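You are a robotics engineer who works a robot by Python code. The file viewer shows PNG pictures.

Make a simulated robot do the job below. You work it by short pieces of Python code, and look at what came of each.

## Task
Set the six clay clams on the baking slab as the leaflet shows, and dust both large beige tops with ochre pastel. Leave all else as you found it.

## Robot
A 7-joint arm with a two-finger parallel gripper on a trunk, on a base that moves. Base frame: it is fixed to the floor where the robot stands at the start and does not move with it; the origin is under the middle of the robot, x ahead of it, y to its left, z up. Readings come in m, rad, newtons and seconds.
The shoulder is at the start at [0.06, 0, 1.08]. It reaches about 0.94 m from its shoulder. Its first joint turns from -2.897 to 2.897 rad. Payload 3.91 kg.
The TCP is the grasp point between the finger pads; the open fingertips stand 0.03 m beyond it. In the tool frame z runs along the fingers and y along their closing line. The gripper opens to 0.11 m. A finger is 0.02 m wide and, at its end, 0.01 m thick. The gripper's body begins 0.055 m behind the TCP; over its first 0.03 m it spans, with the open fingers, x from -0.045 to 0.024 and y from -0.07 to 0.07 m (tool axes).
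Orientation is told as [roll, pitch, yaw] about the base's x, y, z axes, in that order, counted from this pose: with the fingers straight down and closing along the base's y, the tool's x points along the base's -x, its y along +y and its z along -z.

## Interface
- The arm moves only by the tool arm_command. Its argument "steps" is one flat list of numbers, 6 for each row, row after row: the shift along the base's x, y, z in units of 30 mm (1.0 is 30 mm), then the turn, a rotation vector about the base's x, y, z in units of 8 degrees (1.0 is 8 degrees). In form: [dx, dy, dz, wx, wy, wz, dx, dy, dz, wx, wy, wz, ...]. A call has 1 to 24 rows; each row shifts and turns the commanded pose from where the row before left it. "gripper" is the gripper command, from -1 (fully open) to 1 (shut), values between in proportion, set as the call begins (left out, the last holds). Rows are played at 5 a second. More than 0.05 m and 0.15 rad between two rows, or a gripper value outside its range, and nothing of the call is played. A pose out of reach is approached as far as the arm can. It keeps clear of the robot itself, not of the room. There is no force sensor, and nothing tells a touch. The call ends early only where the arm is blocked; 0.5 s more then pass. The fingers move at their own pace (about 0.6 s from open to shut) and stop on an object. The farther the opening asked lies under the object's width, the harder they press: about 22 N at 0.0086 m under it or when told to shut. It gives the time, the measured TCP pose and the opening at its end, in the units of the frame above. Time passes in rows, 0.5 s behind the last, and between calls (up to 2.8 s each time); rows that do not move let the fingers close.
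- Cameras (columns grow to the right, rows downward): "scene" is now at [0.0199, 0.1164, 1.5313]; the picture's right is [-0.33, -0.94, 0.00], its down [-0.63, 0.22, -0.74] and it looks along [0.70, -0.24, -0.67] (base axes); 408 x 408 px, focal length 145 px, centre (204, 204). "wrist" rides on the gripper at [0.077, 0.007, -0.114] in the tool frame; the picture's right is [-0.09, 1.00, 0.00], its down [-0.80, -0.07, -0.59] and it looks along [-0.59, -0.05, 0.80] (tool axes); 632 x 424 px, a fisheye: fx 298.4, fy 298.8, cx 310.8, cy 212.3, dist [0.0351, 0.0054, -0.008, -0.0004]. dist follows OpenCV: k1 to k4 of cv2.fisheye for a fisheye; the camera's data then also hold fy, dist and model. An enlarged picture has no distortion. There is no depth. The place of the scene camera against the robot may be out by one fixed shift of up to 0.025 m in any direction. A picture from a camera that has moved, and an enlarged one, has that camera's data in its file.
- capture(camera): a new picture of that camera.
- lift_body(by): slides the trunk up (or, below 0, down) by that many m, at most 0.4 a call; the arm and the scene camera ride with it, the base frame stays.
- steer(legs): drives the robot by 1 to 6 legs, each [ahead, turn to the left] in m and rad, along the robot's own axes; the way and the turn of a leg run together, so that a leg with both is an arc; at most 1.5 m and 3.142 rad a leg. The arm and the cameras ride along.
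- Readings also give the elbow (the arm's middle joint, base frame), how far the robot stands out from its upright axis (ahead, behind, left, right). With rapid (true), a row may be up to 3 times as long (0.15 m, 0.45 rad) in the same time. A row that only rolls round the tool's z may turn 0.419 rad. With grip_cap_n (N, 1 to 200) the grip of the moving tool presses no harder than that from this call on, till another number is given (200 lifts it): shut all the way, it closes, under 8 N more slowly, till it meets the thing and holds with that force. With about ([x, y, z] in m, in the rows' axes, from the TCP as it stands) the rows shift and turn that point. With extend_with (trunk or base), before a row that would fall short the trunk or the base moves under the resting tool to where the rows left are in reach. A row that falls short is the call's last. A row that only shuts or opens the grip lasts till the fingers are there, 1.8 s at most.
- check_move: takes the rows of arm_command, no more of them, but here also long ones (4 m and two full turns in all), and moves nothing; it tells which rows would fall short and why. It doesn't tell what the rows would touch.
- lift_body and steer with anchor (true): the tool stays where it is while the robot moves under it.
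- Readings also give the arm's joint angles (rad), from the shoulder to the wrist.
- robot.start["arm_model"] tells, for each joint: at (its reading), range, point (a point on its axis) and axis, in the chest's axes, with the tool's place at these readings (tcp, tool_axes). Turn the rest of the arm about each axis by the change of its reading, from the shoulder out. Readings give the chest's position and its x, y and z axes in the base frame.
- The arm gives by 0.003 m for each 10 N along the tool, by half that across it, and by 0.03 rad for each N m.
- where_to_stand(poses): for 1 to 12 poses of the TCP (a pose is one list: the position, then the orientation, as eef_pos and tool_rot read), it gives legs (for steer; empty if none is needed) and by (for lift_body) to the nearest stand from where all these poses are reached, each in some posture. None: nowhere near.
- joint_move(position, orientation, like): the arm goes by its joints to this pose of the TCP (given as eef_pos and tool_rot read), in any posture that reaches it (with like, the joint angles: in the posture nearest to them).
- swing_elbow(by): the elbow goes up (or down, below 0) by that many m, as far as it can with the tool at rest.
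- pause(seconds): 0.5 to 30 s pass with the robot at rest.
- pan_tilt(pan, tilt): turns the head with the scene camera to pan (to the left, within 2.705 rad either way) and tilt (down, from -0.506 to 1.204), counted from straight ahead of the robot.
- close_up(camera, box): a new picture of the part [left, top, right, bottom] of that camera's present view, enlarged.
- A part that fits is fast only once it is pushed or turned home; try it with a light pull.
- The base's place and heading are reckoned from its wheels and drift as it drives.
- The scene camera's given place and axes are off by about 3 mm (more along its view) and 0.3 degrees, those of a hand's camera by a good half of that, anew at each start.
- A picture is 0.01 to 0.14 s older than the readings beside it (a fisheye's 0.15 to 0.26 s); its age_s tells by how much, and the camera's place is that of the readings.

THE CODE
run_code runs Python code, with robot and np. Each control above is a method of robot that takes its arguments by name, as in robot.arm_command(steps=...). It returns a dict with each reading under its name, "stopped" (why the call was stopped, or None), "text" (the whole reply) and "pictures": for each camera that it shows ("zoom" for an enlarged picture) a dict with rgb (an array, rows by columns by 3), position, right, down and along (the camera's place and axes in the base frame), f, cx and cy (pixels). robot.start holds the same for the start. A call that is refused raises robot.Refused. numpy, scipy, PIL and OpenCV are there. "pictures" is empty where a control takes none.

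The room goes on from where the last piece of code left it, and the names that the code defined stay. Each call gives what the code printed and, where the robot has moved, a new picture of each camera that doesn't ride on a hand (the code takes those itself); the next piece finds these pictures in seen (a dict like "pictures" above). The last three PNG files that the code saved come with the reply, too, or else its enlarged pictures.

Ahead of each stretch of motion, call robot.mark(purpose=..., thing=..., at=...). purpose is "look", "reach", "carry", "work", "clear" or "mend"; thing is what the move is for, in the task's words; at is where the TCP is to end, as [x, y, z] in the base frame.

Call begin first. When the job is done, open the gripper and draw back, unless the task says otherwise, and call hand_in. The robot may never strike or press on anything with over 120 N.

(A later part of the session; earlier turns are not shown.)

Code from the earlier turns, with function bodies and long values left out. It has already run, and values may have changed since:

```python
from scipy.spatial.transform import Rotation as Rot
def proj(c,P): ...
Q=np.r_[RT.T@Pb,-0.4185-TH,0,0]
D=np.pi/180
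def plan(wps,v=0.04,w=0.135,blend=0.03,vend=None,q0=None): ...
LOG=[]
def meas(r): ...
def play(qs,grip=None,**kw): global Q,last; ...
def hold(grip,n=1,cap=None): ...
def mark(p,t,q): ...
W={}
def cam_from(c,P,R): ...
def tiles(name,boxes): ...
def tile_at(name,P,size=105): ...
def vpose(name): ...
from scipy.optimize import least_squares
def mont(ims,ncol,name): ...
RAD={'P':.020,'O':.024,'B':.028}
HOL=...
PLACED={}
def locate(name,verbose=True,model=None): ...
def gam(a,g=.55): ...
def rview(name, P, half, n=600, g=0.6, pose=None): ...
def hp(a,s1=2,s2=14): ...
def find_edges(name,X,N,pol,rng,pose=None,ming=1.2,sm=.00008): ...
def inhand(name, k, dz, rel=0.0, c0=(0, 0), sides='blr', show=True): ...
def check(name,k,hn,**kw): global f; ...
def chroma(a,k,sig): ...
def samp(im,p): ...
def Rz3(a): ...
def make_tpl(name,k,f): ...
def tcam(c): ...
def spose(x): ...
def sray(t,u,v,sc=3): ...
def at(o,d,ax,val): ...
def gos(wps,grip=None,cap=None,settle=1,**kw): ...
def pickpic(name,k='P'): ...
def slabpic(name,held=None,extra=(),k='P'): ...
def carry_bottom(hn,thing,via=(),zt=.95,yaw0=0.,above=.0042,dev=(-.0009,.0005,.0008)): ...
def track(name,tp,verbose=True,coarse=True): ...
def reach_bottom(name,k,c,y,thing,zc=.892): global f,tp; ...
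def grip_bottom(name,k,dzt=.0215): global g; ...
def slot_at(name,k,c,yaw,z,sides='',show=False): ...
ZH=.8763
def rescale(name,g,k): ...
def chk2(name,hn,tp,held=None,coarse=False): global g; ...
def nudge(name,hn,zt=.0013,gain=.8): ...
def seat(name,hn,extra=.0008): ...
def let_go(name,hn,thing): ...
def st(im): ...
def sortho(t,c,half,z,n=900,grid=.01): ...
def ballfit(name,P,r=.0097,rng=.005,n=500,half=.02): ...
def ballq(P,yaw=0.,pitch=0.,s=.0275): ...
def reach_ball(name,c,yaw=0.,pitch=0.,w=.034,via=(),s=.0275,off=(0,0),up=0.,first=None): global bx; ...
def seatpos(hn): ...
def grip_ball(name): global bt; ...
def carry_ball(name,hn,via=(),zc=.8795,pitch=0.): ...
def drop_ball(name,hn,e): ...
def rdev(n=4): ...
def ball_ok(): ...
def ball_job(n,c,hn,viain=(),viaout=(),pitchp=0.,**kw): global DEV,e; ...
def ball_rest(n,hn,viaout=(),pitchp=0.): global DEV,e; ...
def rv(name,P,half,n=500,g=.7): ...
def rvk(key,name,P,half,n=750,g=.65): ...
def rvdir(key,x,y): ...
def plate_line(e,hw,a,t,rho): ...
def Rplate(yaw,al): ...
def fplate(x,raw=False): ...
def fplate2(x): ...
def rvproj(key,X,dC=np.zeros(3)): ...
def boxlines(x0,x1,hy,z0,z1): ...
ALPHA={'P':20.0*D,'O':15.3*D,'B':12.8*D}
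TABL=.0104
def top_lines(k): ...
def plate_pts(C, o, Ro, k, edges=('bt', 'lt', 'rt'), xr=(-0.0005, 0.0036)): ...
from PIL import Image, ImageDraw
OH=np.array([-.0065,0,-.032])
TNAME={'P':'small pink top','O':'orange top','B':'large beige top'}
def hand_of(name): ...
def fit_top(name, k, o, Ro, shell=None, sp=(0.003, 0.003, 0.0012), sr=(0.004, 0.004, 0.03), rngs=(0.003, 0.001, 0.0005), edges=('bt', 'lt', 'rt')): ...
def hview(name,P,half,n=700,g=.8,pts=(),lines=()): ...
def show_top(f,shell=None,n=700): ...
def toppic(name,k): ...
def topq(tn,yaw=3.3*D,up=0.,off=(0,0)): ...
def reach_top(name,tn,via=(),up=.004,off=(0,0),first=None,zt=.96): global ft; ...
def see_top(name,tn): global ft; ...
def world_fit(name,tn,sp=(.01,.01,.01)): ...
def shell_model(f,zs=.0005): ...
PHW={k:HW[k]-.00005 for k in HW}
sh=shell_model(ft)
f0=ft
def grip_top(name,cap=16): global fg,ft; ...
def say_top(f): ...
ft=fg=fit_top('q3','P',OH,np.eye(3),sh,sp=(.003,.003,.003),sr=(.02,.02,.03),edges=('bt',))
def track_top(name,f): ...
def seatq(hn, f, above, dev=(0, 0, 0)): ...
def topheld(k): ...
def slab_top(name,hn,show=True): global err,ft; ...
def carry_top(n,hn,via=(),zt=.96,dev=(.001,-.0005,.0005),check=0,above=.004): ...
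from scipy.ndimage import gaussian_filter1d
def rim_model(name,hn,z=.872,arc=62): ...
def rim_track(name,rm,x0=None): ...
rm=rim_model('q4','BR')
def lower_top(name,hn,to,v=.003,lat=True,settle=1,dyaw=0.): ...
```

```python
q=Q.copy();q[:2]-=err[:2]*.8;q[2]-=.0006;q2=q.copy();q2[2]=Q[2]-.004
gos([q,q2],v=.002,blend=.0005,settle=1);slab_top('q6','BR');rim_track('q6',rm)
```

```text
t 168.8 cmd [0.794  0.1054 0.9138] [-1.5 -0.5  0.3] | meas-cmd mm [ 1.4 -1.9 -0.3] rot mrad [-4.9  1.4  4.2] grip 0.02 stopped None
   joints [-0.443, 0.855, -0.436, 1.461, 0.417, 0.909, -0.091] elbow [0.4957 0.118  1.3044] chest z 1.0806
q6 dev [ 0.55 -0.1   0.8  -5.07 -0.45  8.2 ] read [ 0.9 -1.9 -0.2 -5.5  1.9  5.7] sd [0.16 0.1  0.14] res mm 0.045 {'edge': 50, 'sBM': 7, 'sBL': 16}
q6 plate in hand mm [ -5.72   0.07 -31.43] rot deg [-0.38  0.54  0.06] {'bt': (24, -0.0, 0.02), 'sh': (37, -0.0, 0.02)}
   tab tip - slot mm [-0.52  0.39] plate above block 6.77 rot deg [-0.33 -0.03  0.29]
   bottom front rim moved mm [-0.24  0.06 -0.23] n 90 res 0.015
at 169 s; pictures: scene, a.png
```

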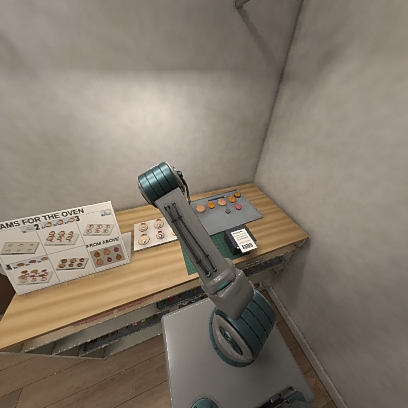

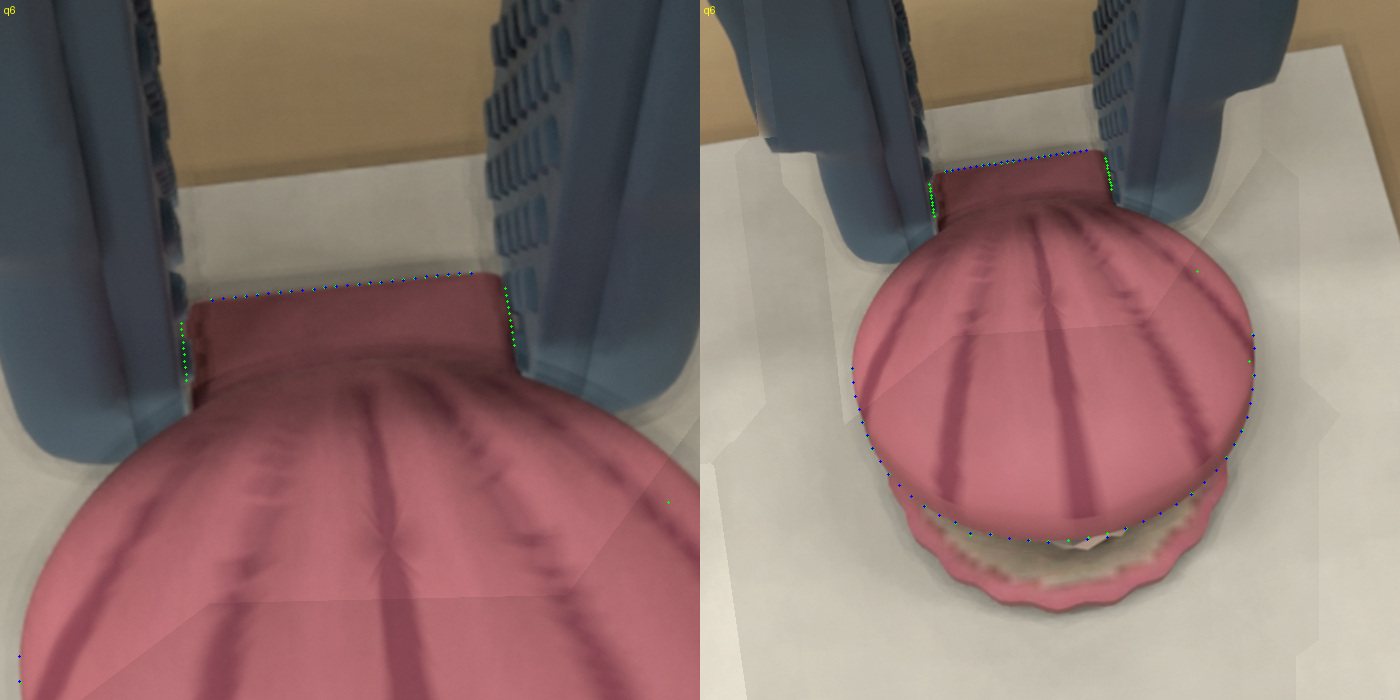

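```python
mark('work',TNAME['P'],Q[:3]-[0,0,err[2]])
q=Q.copy();q[:2]-=err[:2]*.7;q[2]-=err[2]+.0025
gos([q],v=.003,settle=1);slab_top('q7','BR');rim_track('q7',rm)
```

```text
t 170.1 cmd [0.7944 0.1051 0.9045] [-1.5 -0.5  0.3] | meas-cmd mm [ 0.8 -1.7  3. ] rot mrad [-2.9  2.3  4.2] grip 0.02 stopped None
   joints [-0.438, 0.869, -0.431, 1.454, 0.421, 0.904, -0.094] elbow [0.4963 0.1221 1.2986] chest z 1.08
q7 dev [ 1.26  0.16  3.57 -3.38  0.2   8.19] read [ 1.3 -1.5  3.6 -2.5  2.6  5.5] sd [0.15 0.09 0.13] res mm 0.037 {'edge': 49, 'sBM': 6, 'sBL': 16}
q7 plate in hand mm [ -5.76   0.11 -31.45] rot deg [-0.39  0.64  0.18] {'bt': (24, -0.01, 0.03), 'sh': (37, 0.0, 0.02)}
   tab tip - slot mm [0.47 0.48] plate above block 0.25 rot deg [-0.24  0.12  0.41]
   bottom front rim moved mm [-0.11  0.03 -0.56] n 89 res 0.019
at 170 s; pictures: scene, a.png
```

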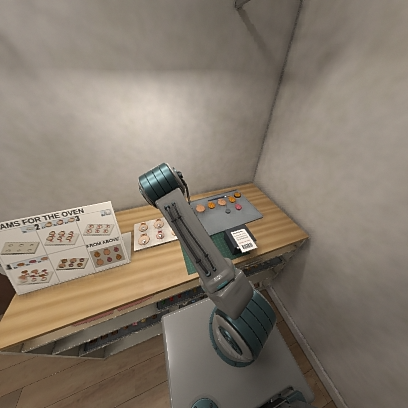

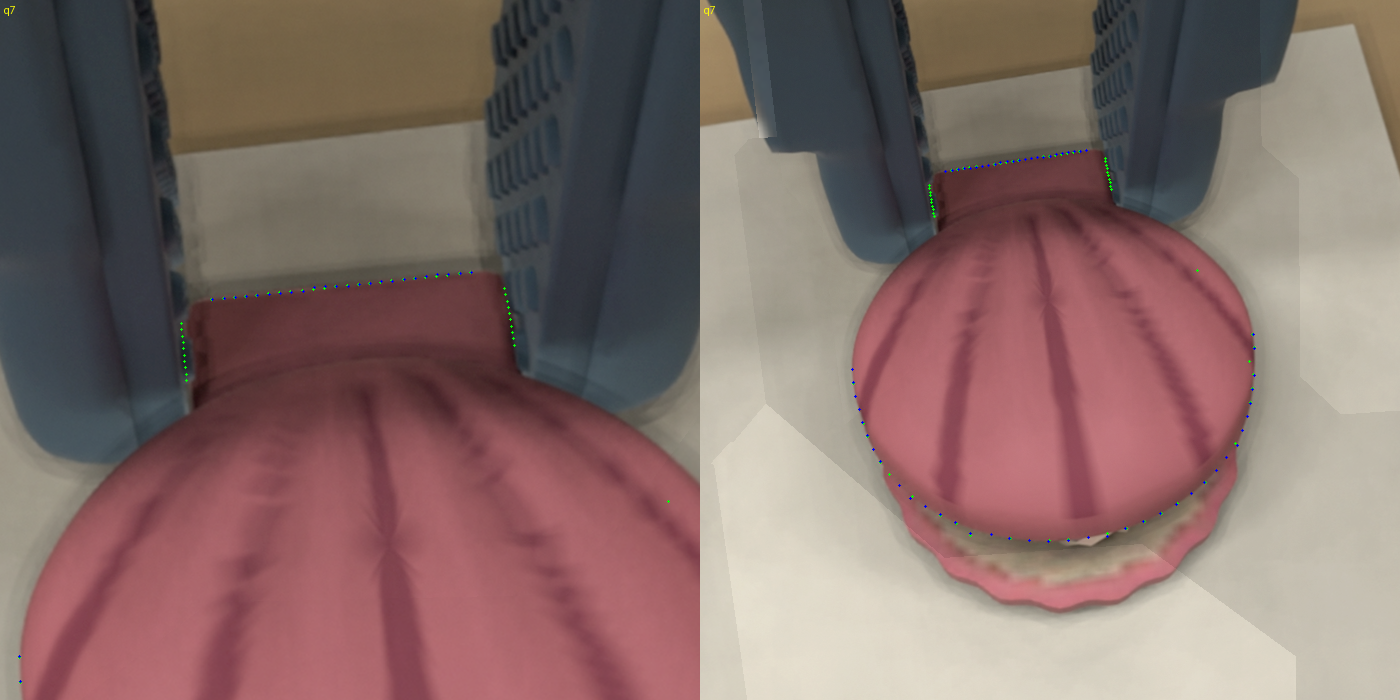

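```python
q=Q.copy();q[2]+=.0036+.0008+.002
gos([q],v=.004,settle=1);slab_top('q8','BR');rim_track('q8',rm,[0,0,.001]);rim_track('q8',rm,[0,0,0])
def rim_hand(n1,n2,rm):
    # rim's shift relative to the hand between two pictures
    x1=rim_track(n1,rm);x2=rim_track(n2,rm);T1,H1=hand_of(n1);T2,H2=hand_of(n2);p=rm[2]-[RAD['P'],0,0]
    return (H2.T@(p+x2-T2)-H1.T@(p+x1-T1))*1e3
print(rim_hand('q7','q8',rm))
mont([hview(n,OH+[-.03,0,0],.03,700) for n in('q7','q8')],2,'b.png')
```

```text
t 171.1 cmd [0.7944 0.1051 0.9109] [-1.5 -0.5  0.3] | meas-cmd mm [ 1.1 -1.5 -0.6] rot mrad [-4.9  1.4  4.2] grip 0.02 stopped None
   joints [-0.44, 0.862, -0.433, 1.456, 0.417, 0.908, -0.091] elbow [0.4962 0.1191 1.3015] chest z 1.08
q8 dev [ 1.04 -0.68 -0.75 -5.1  -0.14  8.03] read [ 1.8 -1.8 -0.2 -5.6  2.   5.2] sd [0.15 0.1  0.14] res mm 0.048 {'edge': 50, 'sBM': 7, 'sBL': 16}
q8 plate in hand mm [ -5.77   0.09 -31.44] rot deg [-0.42  0.69  0.12] {'bt': (24, -0.01, 0.01), 'sh': (37, 0.01, 0.02)}
   tab tip - slot mm [ 0.25 -0.45] plate above block 2.34 rot deg [-0.37  0.14  0.35]
   bottom front rim moved mm [-0.13 -0.04 -0.4 ] n 90 res 0.049
   bottom front rim moved mm [-0.13 -0.04 -0.41] n 90 res 0.049
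   bottom front rim moved mm [-0.11  0.03 -0.56] n 89 res 0.019
   bottom front rim moved mm [-0.13 -0.04 -0.41] n 90 res 0.049
[ 0.153   0.8255 -1.9125]
at 171 s; pictures: scene, a.png, b.png
```

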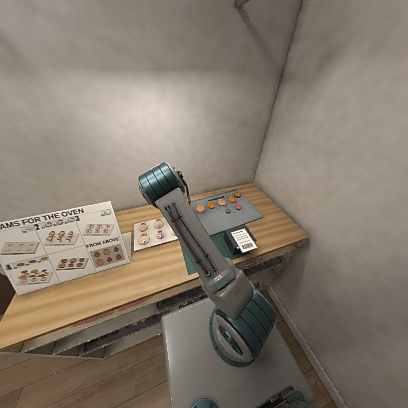

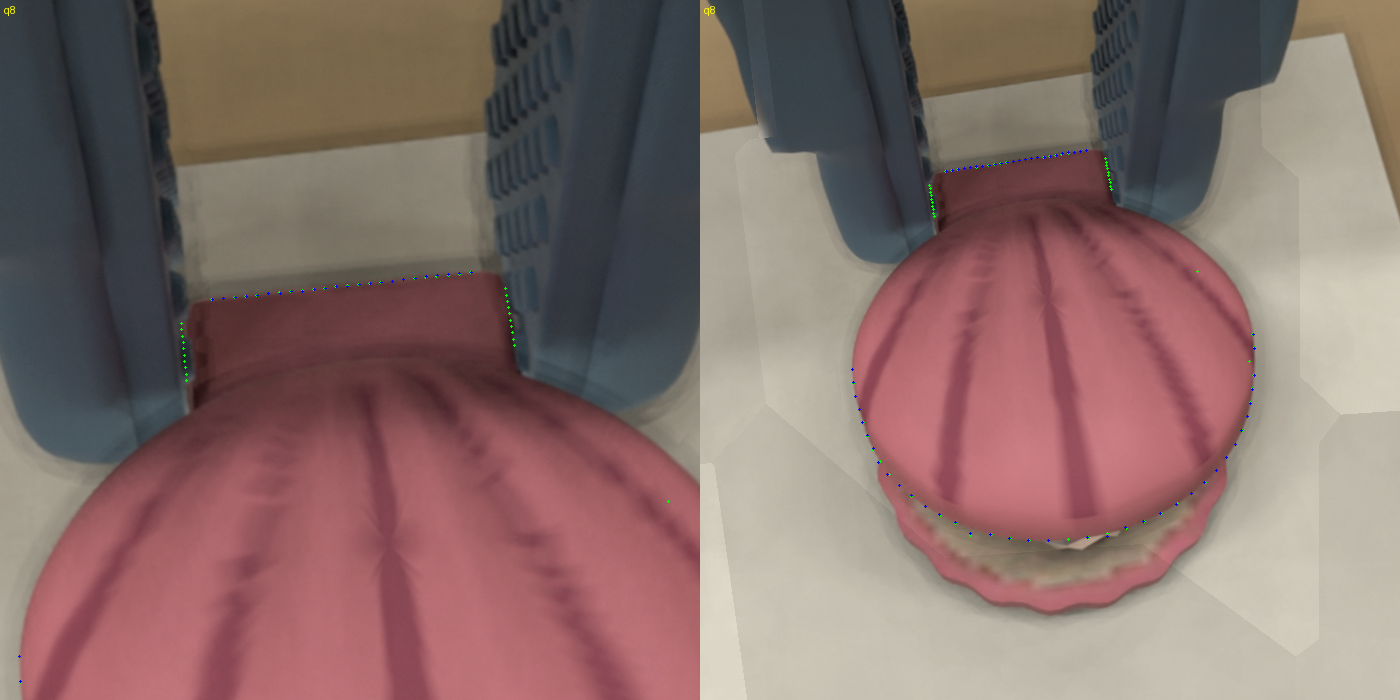

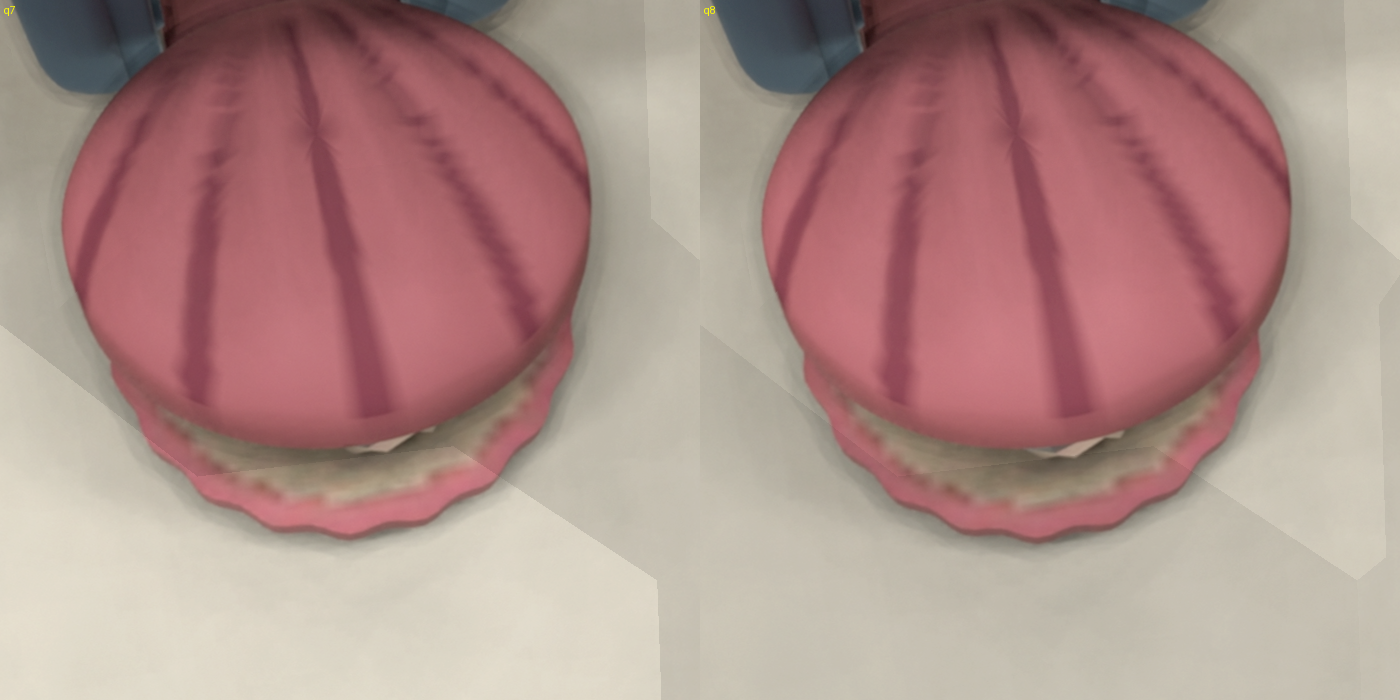

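```python
ims=[]
for b in ([0,195,70,265],[55,195,125,265],[0,240,70,310],[60,230,135,305]):
    z=robot.close_up(camera='scene',box=b)['pictures']['zoom'];ims.append(Image.fromarray(z['rgb']).resize((750,750),Image.LANCZOS))
mont(ims,2,'a.png')
for n in('q4','q5','q6','q7','q8'):
    T,H=hand_of(n);print(n,T.round(4),'tips above block %.2f'%((T[2]-.0312-ZH)*1e3))
```

```text
q4 [0.7948 0.1038 0.92  ] tips above block 12.53
q5 [0.7954 0.1059 0.9181] tips above block 10.61
q6 [0.7946 0.1053 0.9146] tips above block 7.05
q7 [0.7956 0.1053 0.9081] tips above block 0.55
q8 [0.7954 0.1044 0.9101] tips above block 2.64
at 171 s; pictures: a.png
```

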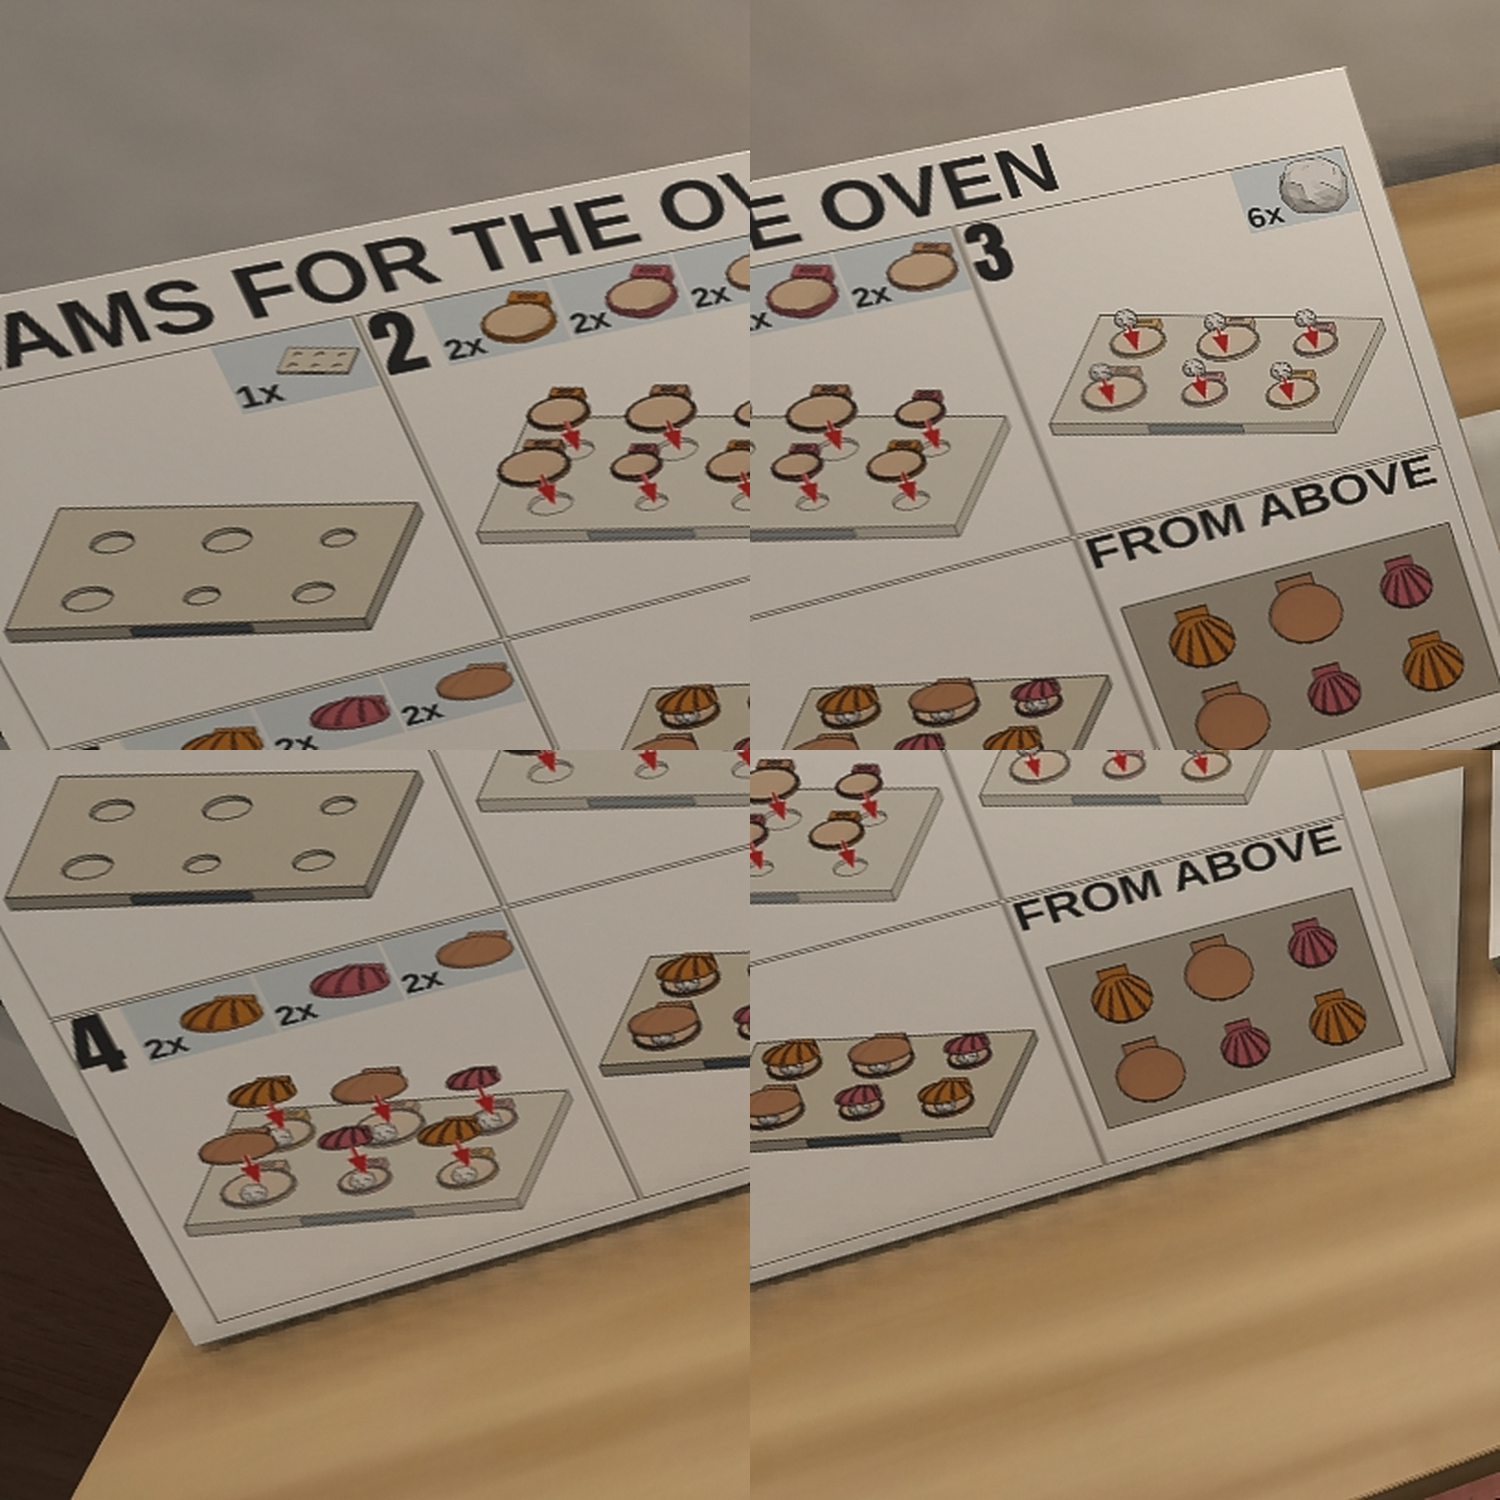

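```python
mark('work',TNAME['P'],[Q[0],Q[1],.908])
qa=Q.copy();qa[2]=.9215
qs=plan([qa],v=.006);qs+=[qs[-1]]
qb=qa.copy();qb[:2]=[.7942,.1050];qb[2]=.9135
qs+=plan([qb],v=.003,q0=qa)[1:]
play(qs+[qs[-1]]);slab_top('q9','BR');rim_track('q9',rm)
if err[2]<.008:
    q=Q.copy();q[:2]-=err[:2]*.6;q[2]-=err[2]+.006
    gos([q],v=.003,settle=2);slab_top('q10','BR');rim_track('q10',rm)
```

```text
t 173.1 cmd [0.7942 0.105  0.9135] [-1.5 -0.5  0.3] | meas-cmd mm [ 0.9 -2.5 -1.1] rot mrad [-4.9  1.4  4.2] grip 0.02 stopped None
   joints [-0.44, 0.857, -0.431, 1.457, 0.414, 0.909, -0.089] elbow [0.493  0.1217 1.3002] chest z 1.08
q9 dev [ 1.07  0.45  0.16 -4.86 -0.21  8.3 ] read [ 1.1 -1.8 -0.5 -4.2  2.1  5.5] sd [0.16 0.1  0.14] res mm 0.031 {'edge': 50, 'sBM': 7, 'sBL': 16}
q9 plate in hand mm [ -5.73   0.07 -31.42] rot deg [-0.36  0.57  0.07] {'bt': (24, -0.0, 0.02), 'sh': (37, -0.0, 0.02)}
   tab tip - slot mm [0.16 0.55] plate above block 5.89 rot deg [-0.29  0.02  0.3 ]
   bottom front rim moved mm [-0.01 -0.15 -0.09] n 90 res 0.018
t 174.8 cmd [0.7941 0.1047 0.9016] [-1.5 -0.5  0.3] | meas-cmd mm [ 1.8 -2.7  6. ] rot mrad [-1.9  3.3  5.2] grip 0.02 stopped None
   joints [-0.433, 0.869, -0.424, 1.45, 0.415, 0.906, -0.091] elbow [0.4988 0.1209 1.2998] chest z 1.0819
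q10 dev [ 1.31  0.1   6.35 -3.25  0.45  9.37] read [ 1.7 -2.3  5.8 -3.4  2.7  7.2] sd [0.15 0.09 0.14] res mm 0.034 {'edge': 49, 'sBM': 6, 'sBL': 16}
q10 plate in hand mm [ -5.79   0.08 -31.42] rot deg [-0.42  0.89  0.19] {'bt': (24, -0.01, 0.03), 'sh': (36, -0.01, 0.02)}
   tab tip - slot mm [ 0.15 -0.06] plate above block 0.19 rot deg [-0.27  0.38  0.48]
   bottom front rim moved mm [ 0.34 -0.13 -0.55] n 89 res 0.017
at 175 s; pictures: scene, a.png
```

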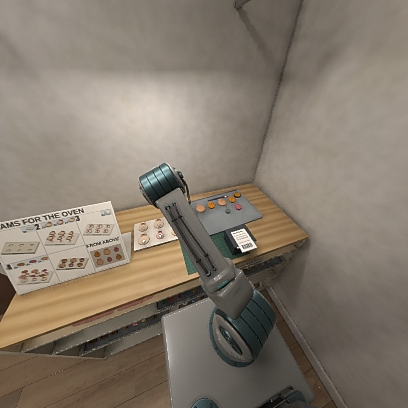

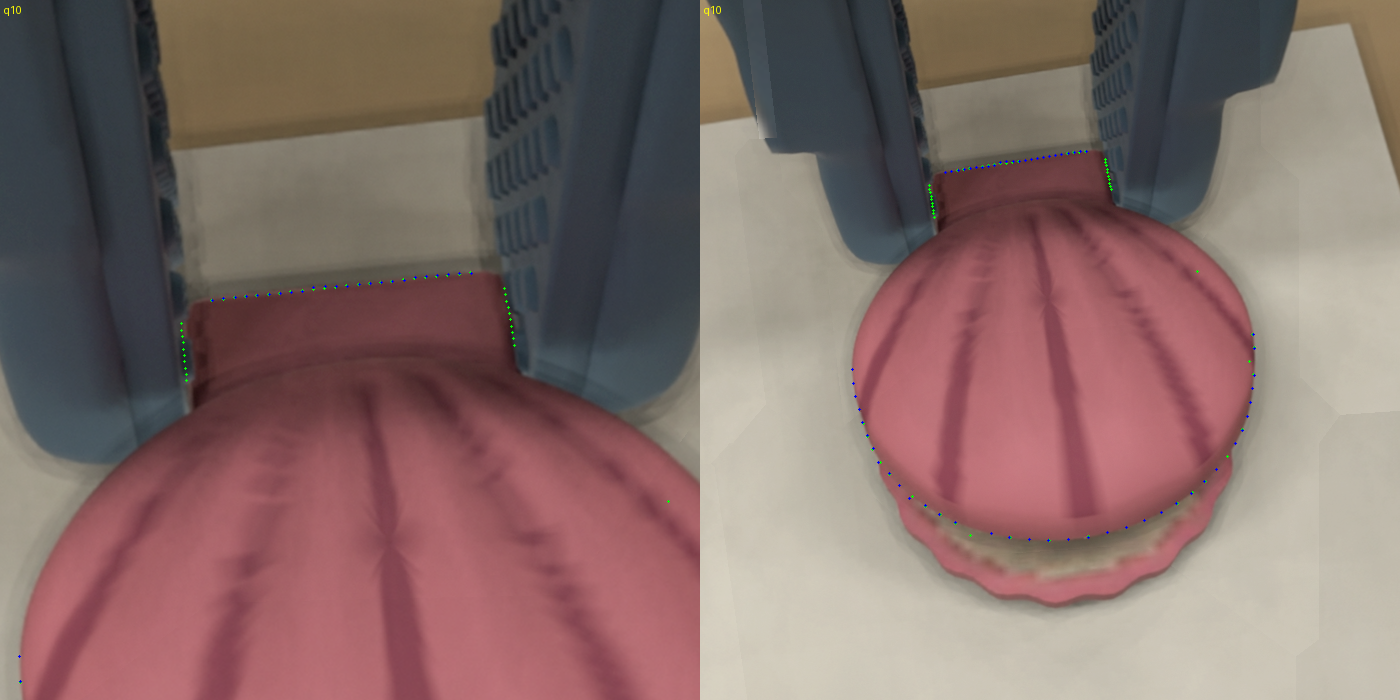

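```python
q=Q.copy();q[2]=.9106
gos([q],v=.004,settle=1);slab_top('q11','BR');print(rim_hand('q10','q11',rm))
mont([hview(n,OH+[-.03,0,0],.03,700) for n in('q10','q11')],2,'b.png')
```

```text
t 176.0 cmd [0.7941 0.1047 0.9106] [-1.5 -0.5  0.3] | meas-cmd mm [ 2.6 -1.7  0.5] rot mrad [-3.9  1.4  5.2] grip 0.02 stopped None
   joints [-0.436, 0.86, -0.428, 1.456, 0.412, 0.906, -0.087] elbow [0.4942 0.1185 1.3   ] chest z 1.08
q11 dev [ 1.49  0.23 -0.59 -5.1  -0.96  8.54] read [ 2.6 -1.7  0.3 -4.9  1.2  6.5] sd [0.15 0.09 0.14] res mm 0.038 {'edge': 50, 'sBM': 7, 'sBL': 16}
q11 plate in hand mm [ -5.78   0.07 -31.41] rot deg [-0.38  0.91  0.13] {'bt': (24, -0.0, 0.02), 'sh': (39, -0.0, 0.02)}
   tab tip - slot mm [ 0.39 -0.02] plate above block 2.25 rot deg [-0.34  0.32  0.38]
   bottom front rim moved mm [ 0.34 -0.13 -0.55] n 89 res 0.017
   bottom front rim moved mm [ 0.36 -0.12 -0.44] n 90 res 0.018
[-0.2229 -0.0932 -1.8646]
at 176 s; pictures: scene, a.png, b.png
```

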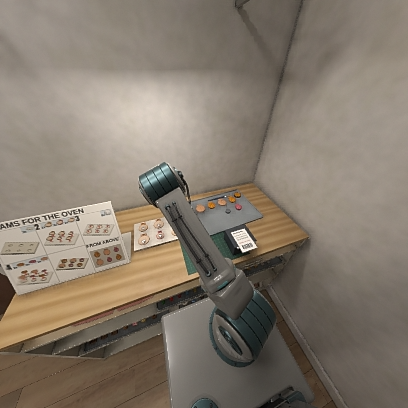

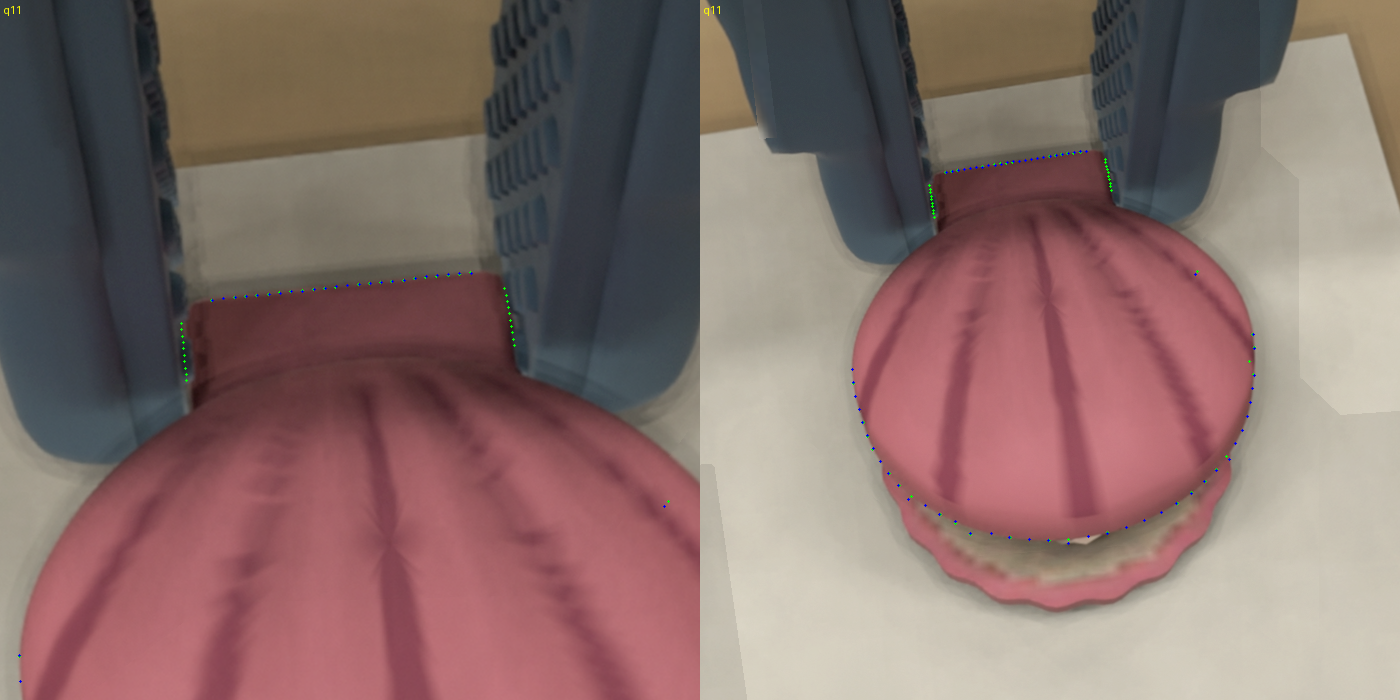

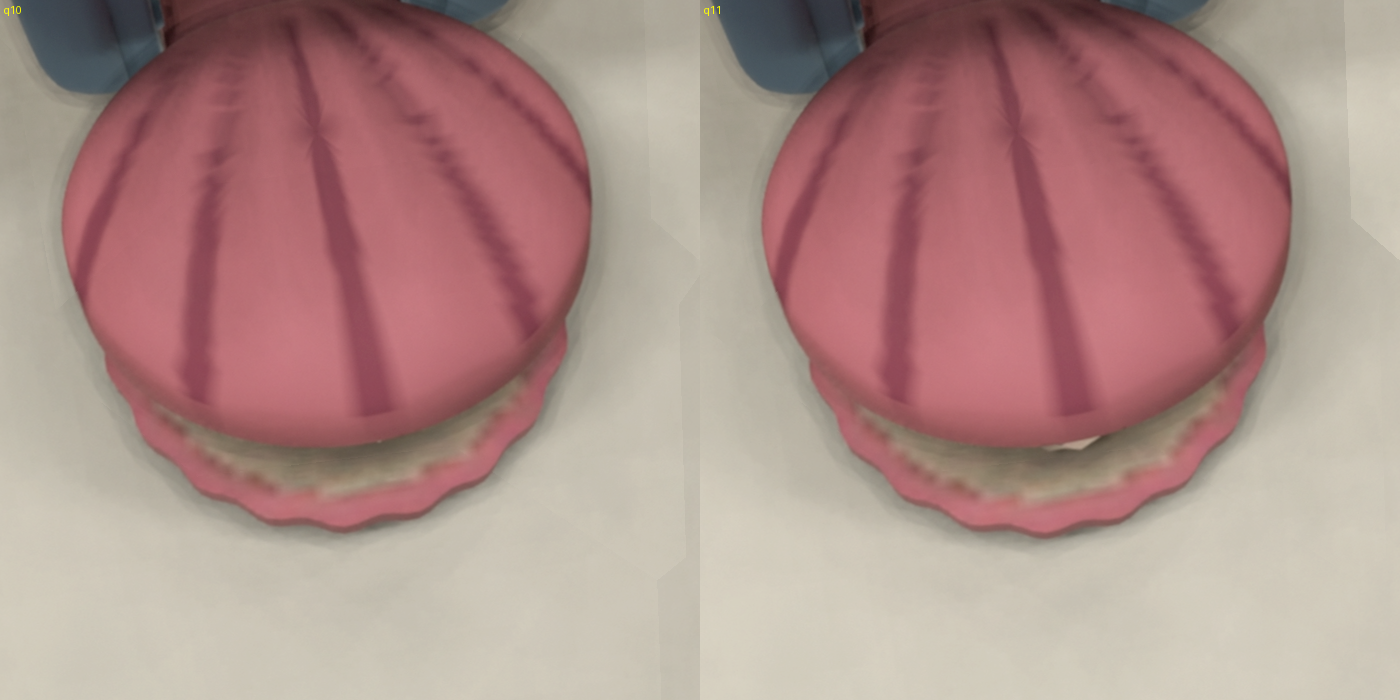

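```python
q=Q.copy();q[2]=.9066
gos([q],v=.003,settle=0)
mark('clear',TNAME['P'],[Q[0],Q[1],.93])
hold(2*PHW['P']+.007,2)
def free_top(name,hn,f=None):
    global ft
    k=HOL[hn][2];f=f or ft;toppic(name,k);W[name]['held']=topheld(k)
    tiles(name,[[x,y,x+130,y+125] for y in(0,115) for x in(20,135,365,480)]+[[250,0,380,125]])
    locate(name);ft=fit_top(name,k,f['o'],f['R'],sh,sp=(.003,.003,.003),sr=(.03,.08,.04),rngs=(.002,.0008,.0004));say_top(ft);T,H=hand_of(name);p=PLACED[hn]
    o=T+H@ft['o'];Rw=Rz3(p['yaw']).T@H@ft['R']
    print('   root - slot mm',((o[:2]-p['slot'])*1e3).round(2),'plate above block %.2f'%((o[2]-ZH)*1e3),'rot deg',(Rot.from_matrix(Rw).as_rotvec()/D).round(2),'tips above block %.2f'%((T[2]-.0312-ZH)*1e3))
    mont(show_top(ft,sh),2,'a.png')
free_top('q12','BR');rim_track('q12',rm)
```

```text
t 176.7 cmd [0.7941 0.1047 0.9066] [-1.5 -0.5  0.3] | meas-cmd mm [ 2.8 -1.4 -0.5] rot mrad [-2.9  1.3  5.2] grip 0.02 stopped None
   joints [-0.435, 0.866, -0.424, 1.456, 0.414, 0.901, -0.089] elbow [0.4986 0.1174 1.3011] chest z 1.0801
t 177.5 cmd [0.7941 0.1047 0.9066] [-1.5 -0.5  0.3] | meas-cmd mm [ 2.9 -1.4 -0.6] rot mrad [-2.9  2.3  5.2] grip 0.0282 stopped None
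   joints [-0.433, 0.867, -0.422, 1.457, 0.414, 0.897, -0.091] elbow [0.4969 0.1214 1.2976] chest z 1.08
q12 dev [ 1.77  0.73  0.18 -4.   -0.19  8.72] read [ 2.6 -1.5 -0.5 -3.4  1.9  6.6] sd [0.16 0.09 0.13] res mm 0.029 {'edge': 47, 'sBM': 6, 'sBL': 16}
q12 plate in hand mm [ -5.29  -0.37 -28.38] rot deg [-0.33 -3.23 -0.25] {'bt': (24, 0.01, 0.01), 'lt': (10, -0.01, 0.02), 'rt': (10, -0.29, 0.29), 'sh': (36, -0.0, 0.03)}
   root - slot mm [1.16 0.12] plate above block 2.05 rot deg [-0.21 -3.78  0.01] tips above block -0.72
   bottom front rim moved mm [ 0.4  -0.14 -0.62] n 89 res 0.019
at 178 s; pictures: scene, a.png
```

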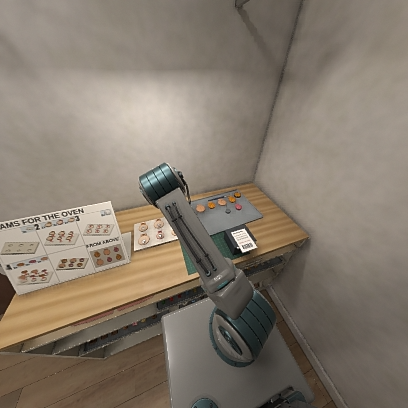

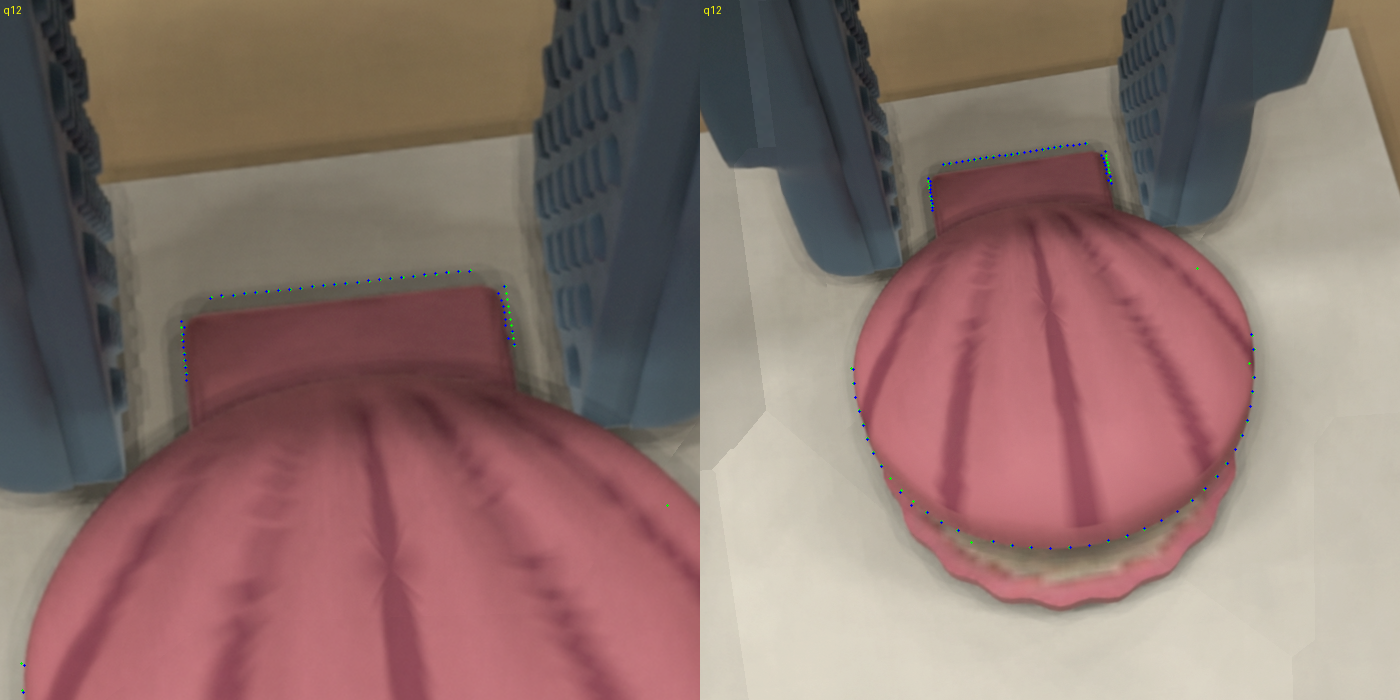

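```python
def chroma_view(name,k):
    v=dict(W[name]);v['tiles']=[]
    for t in W[name]['tiles'][:2]:
        a=t['rgb'].astype(np.float32)+6;c=np.log(a[...,0]/a[...,1])*1.6 if k=='P' else np.log(a[...,0]/a[...,2])*(.6 if k=='O' else 2.)
        t=dict(t);t['rgb']=np.repeat(np.clip(40+120*c,0,255)[...,None],3,2).astype(np.uint8);v['tiles'].append(t)
    W['_c']=v;return '_c'
def world_top(name,f,hn):
    T,H=hand_of(name);p=PLACED[hn];o=T+H@f['o'];Rw=Rz3(p['yaw']).T@H@f['R'];lip=o+H@f['R']@Rot.from_euler('y',ALPHA[f['k']]).as_matrix()@[-2*RAD[f['k']]-.005,0,0]
    print('   root - slot mm',((o[:2]-p['slot'])*1e3).round(2),'plate above block %.2f'%((o[2]-ZH)*1e3),'rot deg',(Rot.from_matrix(Rw).as_rotvec()/D).round(2),'lip z %.4f'%lip[2],'tips above block %.2f'%((T[2]-.0312-ZH)*1e3))
    return o,Rw
# reference: colour edges in the pre-grasp picture
fc=fit_top(chroma_view('q1','P'),'P',f0['o'],f0['R'],None,sp=(.01,.01,.01));say_top(f0);say_top(fc)
f=fit_top(chroma_view('q12','P'),'P',fg['o'],fg['R'],None,sp=(.003,.003,.003),sr=(.01,.02,.04),rngs=(.002,.0008,.0004));say_top(f);world_top('q12',f,'BR')
f=fit_top('q12','P',f['o'],f['R'],sh,sp=(.003,.003,.003),sr=(.03,.08,.04),rngs=(.0007,.0004));say_top(f);world_top('q12',f,'BR');ft=f
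mont(show_top(ft,sh),2,'a.png')
mont([hview(n,OH+[-.02,0,0],.032,700) for n in('q10','q12')],2,'b.png')
for q_,r_ in LOG[-8:]: print(r_['t'],q_[2].round(4),meas(r_)[0].round(4))
```

```text
q1 plate in hand mm [ -9.59   1.85 -34.85] rot deg [-0.11  0.12  0.07] {'bt': (24, -0.0, 0.0), 'lt': (10, 0.01, 0.01), 'rt': (10, 0.01, 0.01)}
_c plate in hand mm [ -9.27   1.81 -35.68] rot deg [-0.11  0.12  0.13] {'bt': (24, -0.0, 0.0), 'lt': (10, 0.0, 0.03), 'rt': (10, -0.0, 0.01)}
_c plate in hand mm [ -5.48  -0.34 -30.54] rot deg [-0.37  0.55 -0.16] {'bt': (24, -0.0, 0.01), 'lt': (10, -0.0, 0.02), 'rt': (10, -0.0, 0.01)}
   root - slot mm [1.   0.16] plate above block -0.11 rot deg [-0.26  0.    0.1 ] lip z 0.8916 tips above block -0.72
q12 plate in hand mm [ -5.76  -0.33 -29.87] rot deg [-0.39 -1.24 -0.13] {'bt': (24, 0.02, 0.05), 'lt': (10, -0.03, 0.03), 'rt': (10, -0.04, 0.07), 'sh': (37, 0.0, 0.02)}
   root - slot mm [0.71 0.17] plate above block 0.56 rot deg [-0.27 -1.79  0.13] lip z 0.8909 tips above block -0.72
168.8 0.9138 [0.7954 0.1035 0.9135]
170.1 0.9045 [0.7952 0.1035 0.9075]
171.1 0.9109 [0.7955 0.1036 0.9103]
173.1 0.9135 [0.7951 0.1025 0.9124]
174.8 0.9016 [0.7959 0.1019 0.9076]
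176.0 0.9106 [0.7967 0.103  0.9111]
176.7 0.9066 [0.7969 0.1033 0.9061]
177.5 0.9066 [0.797  0.1033 0.906 ]
at 178 s; pictures: a.png, b.png
```

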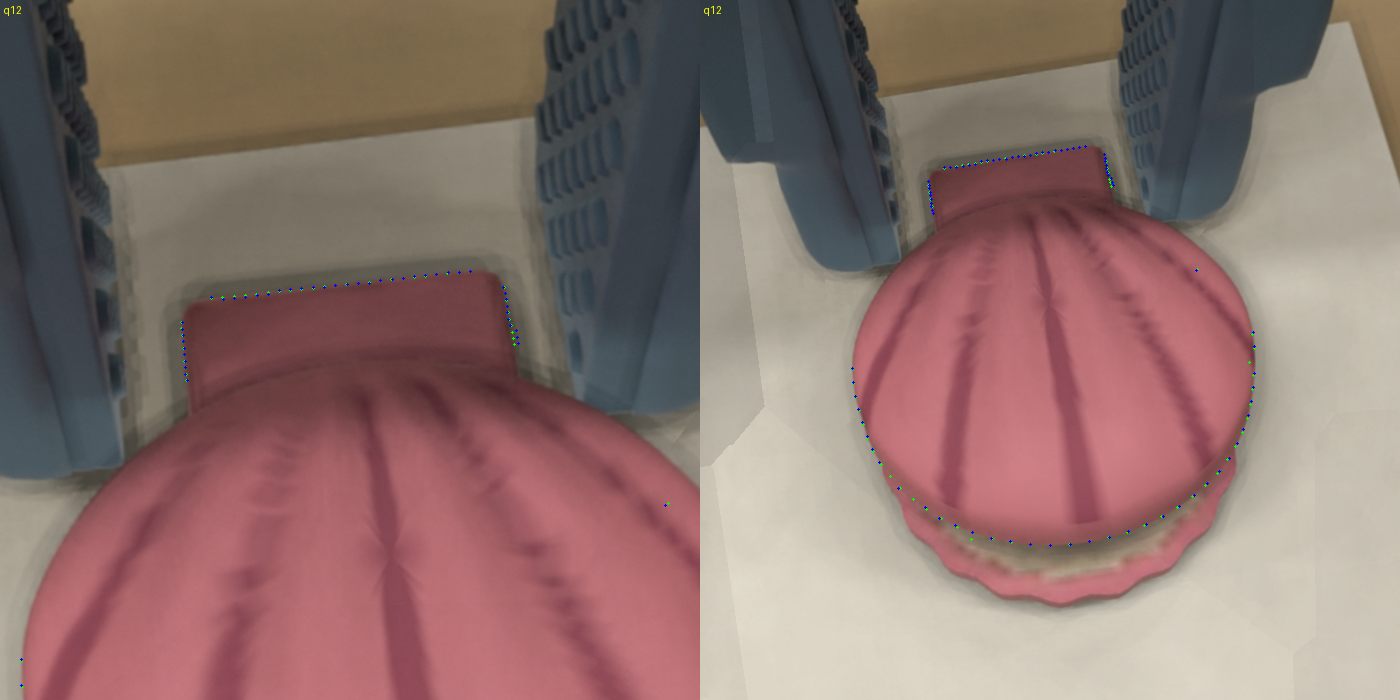

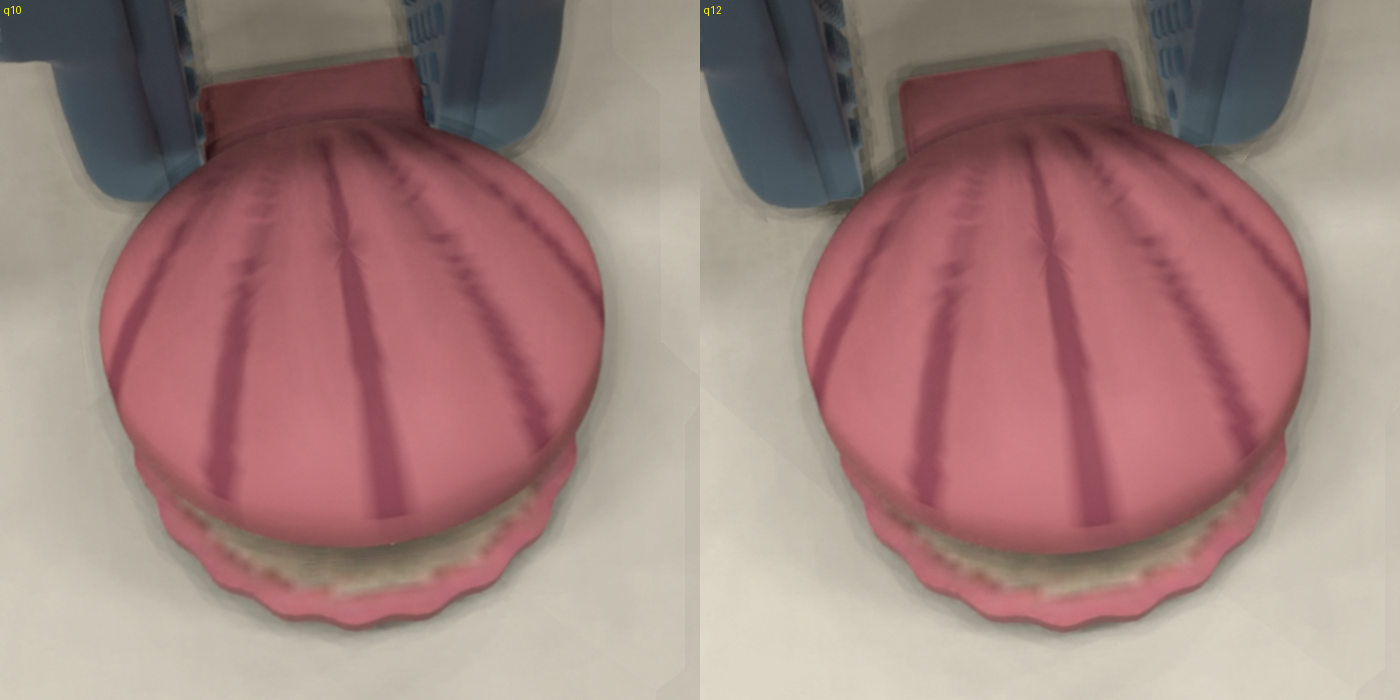

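```python
PLACED['BR']['closed']=True;PLACED['BR']['top']=dict(name='q12',f=ft,sh=sh)
OH=np.array([-.0065,0,-.0327])
def reach_top(name,tn,via=(),up=.004,off=(0,0),first=1,zt=.96):
    global ft,sh,f0
    k=tn[0];q=topq(tn,up=up,off=off)
    top=q.copy();top[2]=zt;a=Q.copy();a[2]=zt
    qs=plan([a]+list(via)+[top,q],blend=.025);qs+=[qs[-1]]
    mark('reach',TNAME[k],topq(tn))
    play(qs,2*PHW[k]+.011)
    toppic(name,k);see_top(name,tn);f0=ft;sh=shell_model(ft);mont(show_top(ft,sh),2,'a.png')
reach_top('r1','B1',off=(-.001,.002))
i=tile_at('r1',np.r_[PLACED['BR']['slot'],ZH],105)
print(proj(cam_from(W['r1'],*vpose('r1')),np.r_[PLACED['BR']['slot'],ZH]))
mont([rview('r1',np.r_[PLACED['BR']['slot']-[.015,0],ZH],.04,750,.7),gam(W['r1']['rgb'],.8)],2,'b.png')
```

```text
t 180.0 cmd [ 0.8416 -0.0763  0.9048] [  3.3 -12.8   0. ] | meas-cmd mm [ 1.4 -0.4  0.4] rot mrad [ 0.2 -2.6  2.4] grip 0.0402 stopped None
   joints [-0.089, 0.866, -0.363, 1.454, 0.506, 0.688, -0.546] elbow [0.5209 0.0187 1.2993] chest z 1.0802
plate in hand mm [ -8.65  -1.62 -37.97] rot deg [ 0.03  0.05 -0.2 ] world [ 0.843  -0.0784  0.8672] yaw 3.28 {'bt': (24, 0.0, 0.0), 'lt': (10, -0.03, 0.06), 'rt': (10, 0.0, 0.01)}
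shell [-30.54  -0.39  29.89] 49 res 0.05
[612.2697  95.8029]
at 180 s; pictures: scene, a.png, b.png
```

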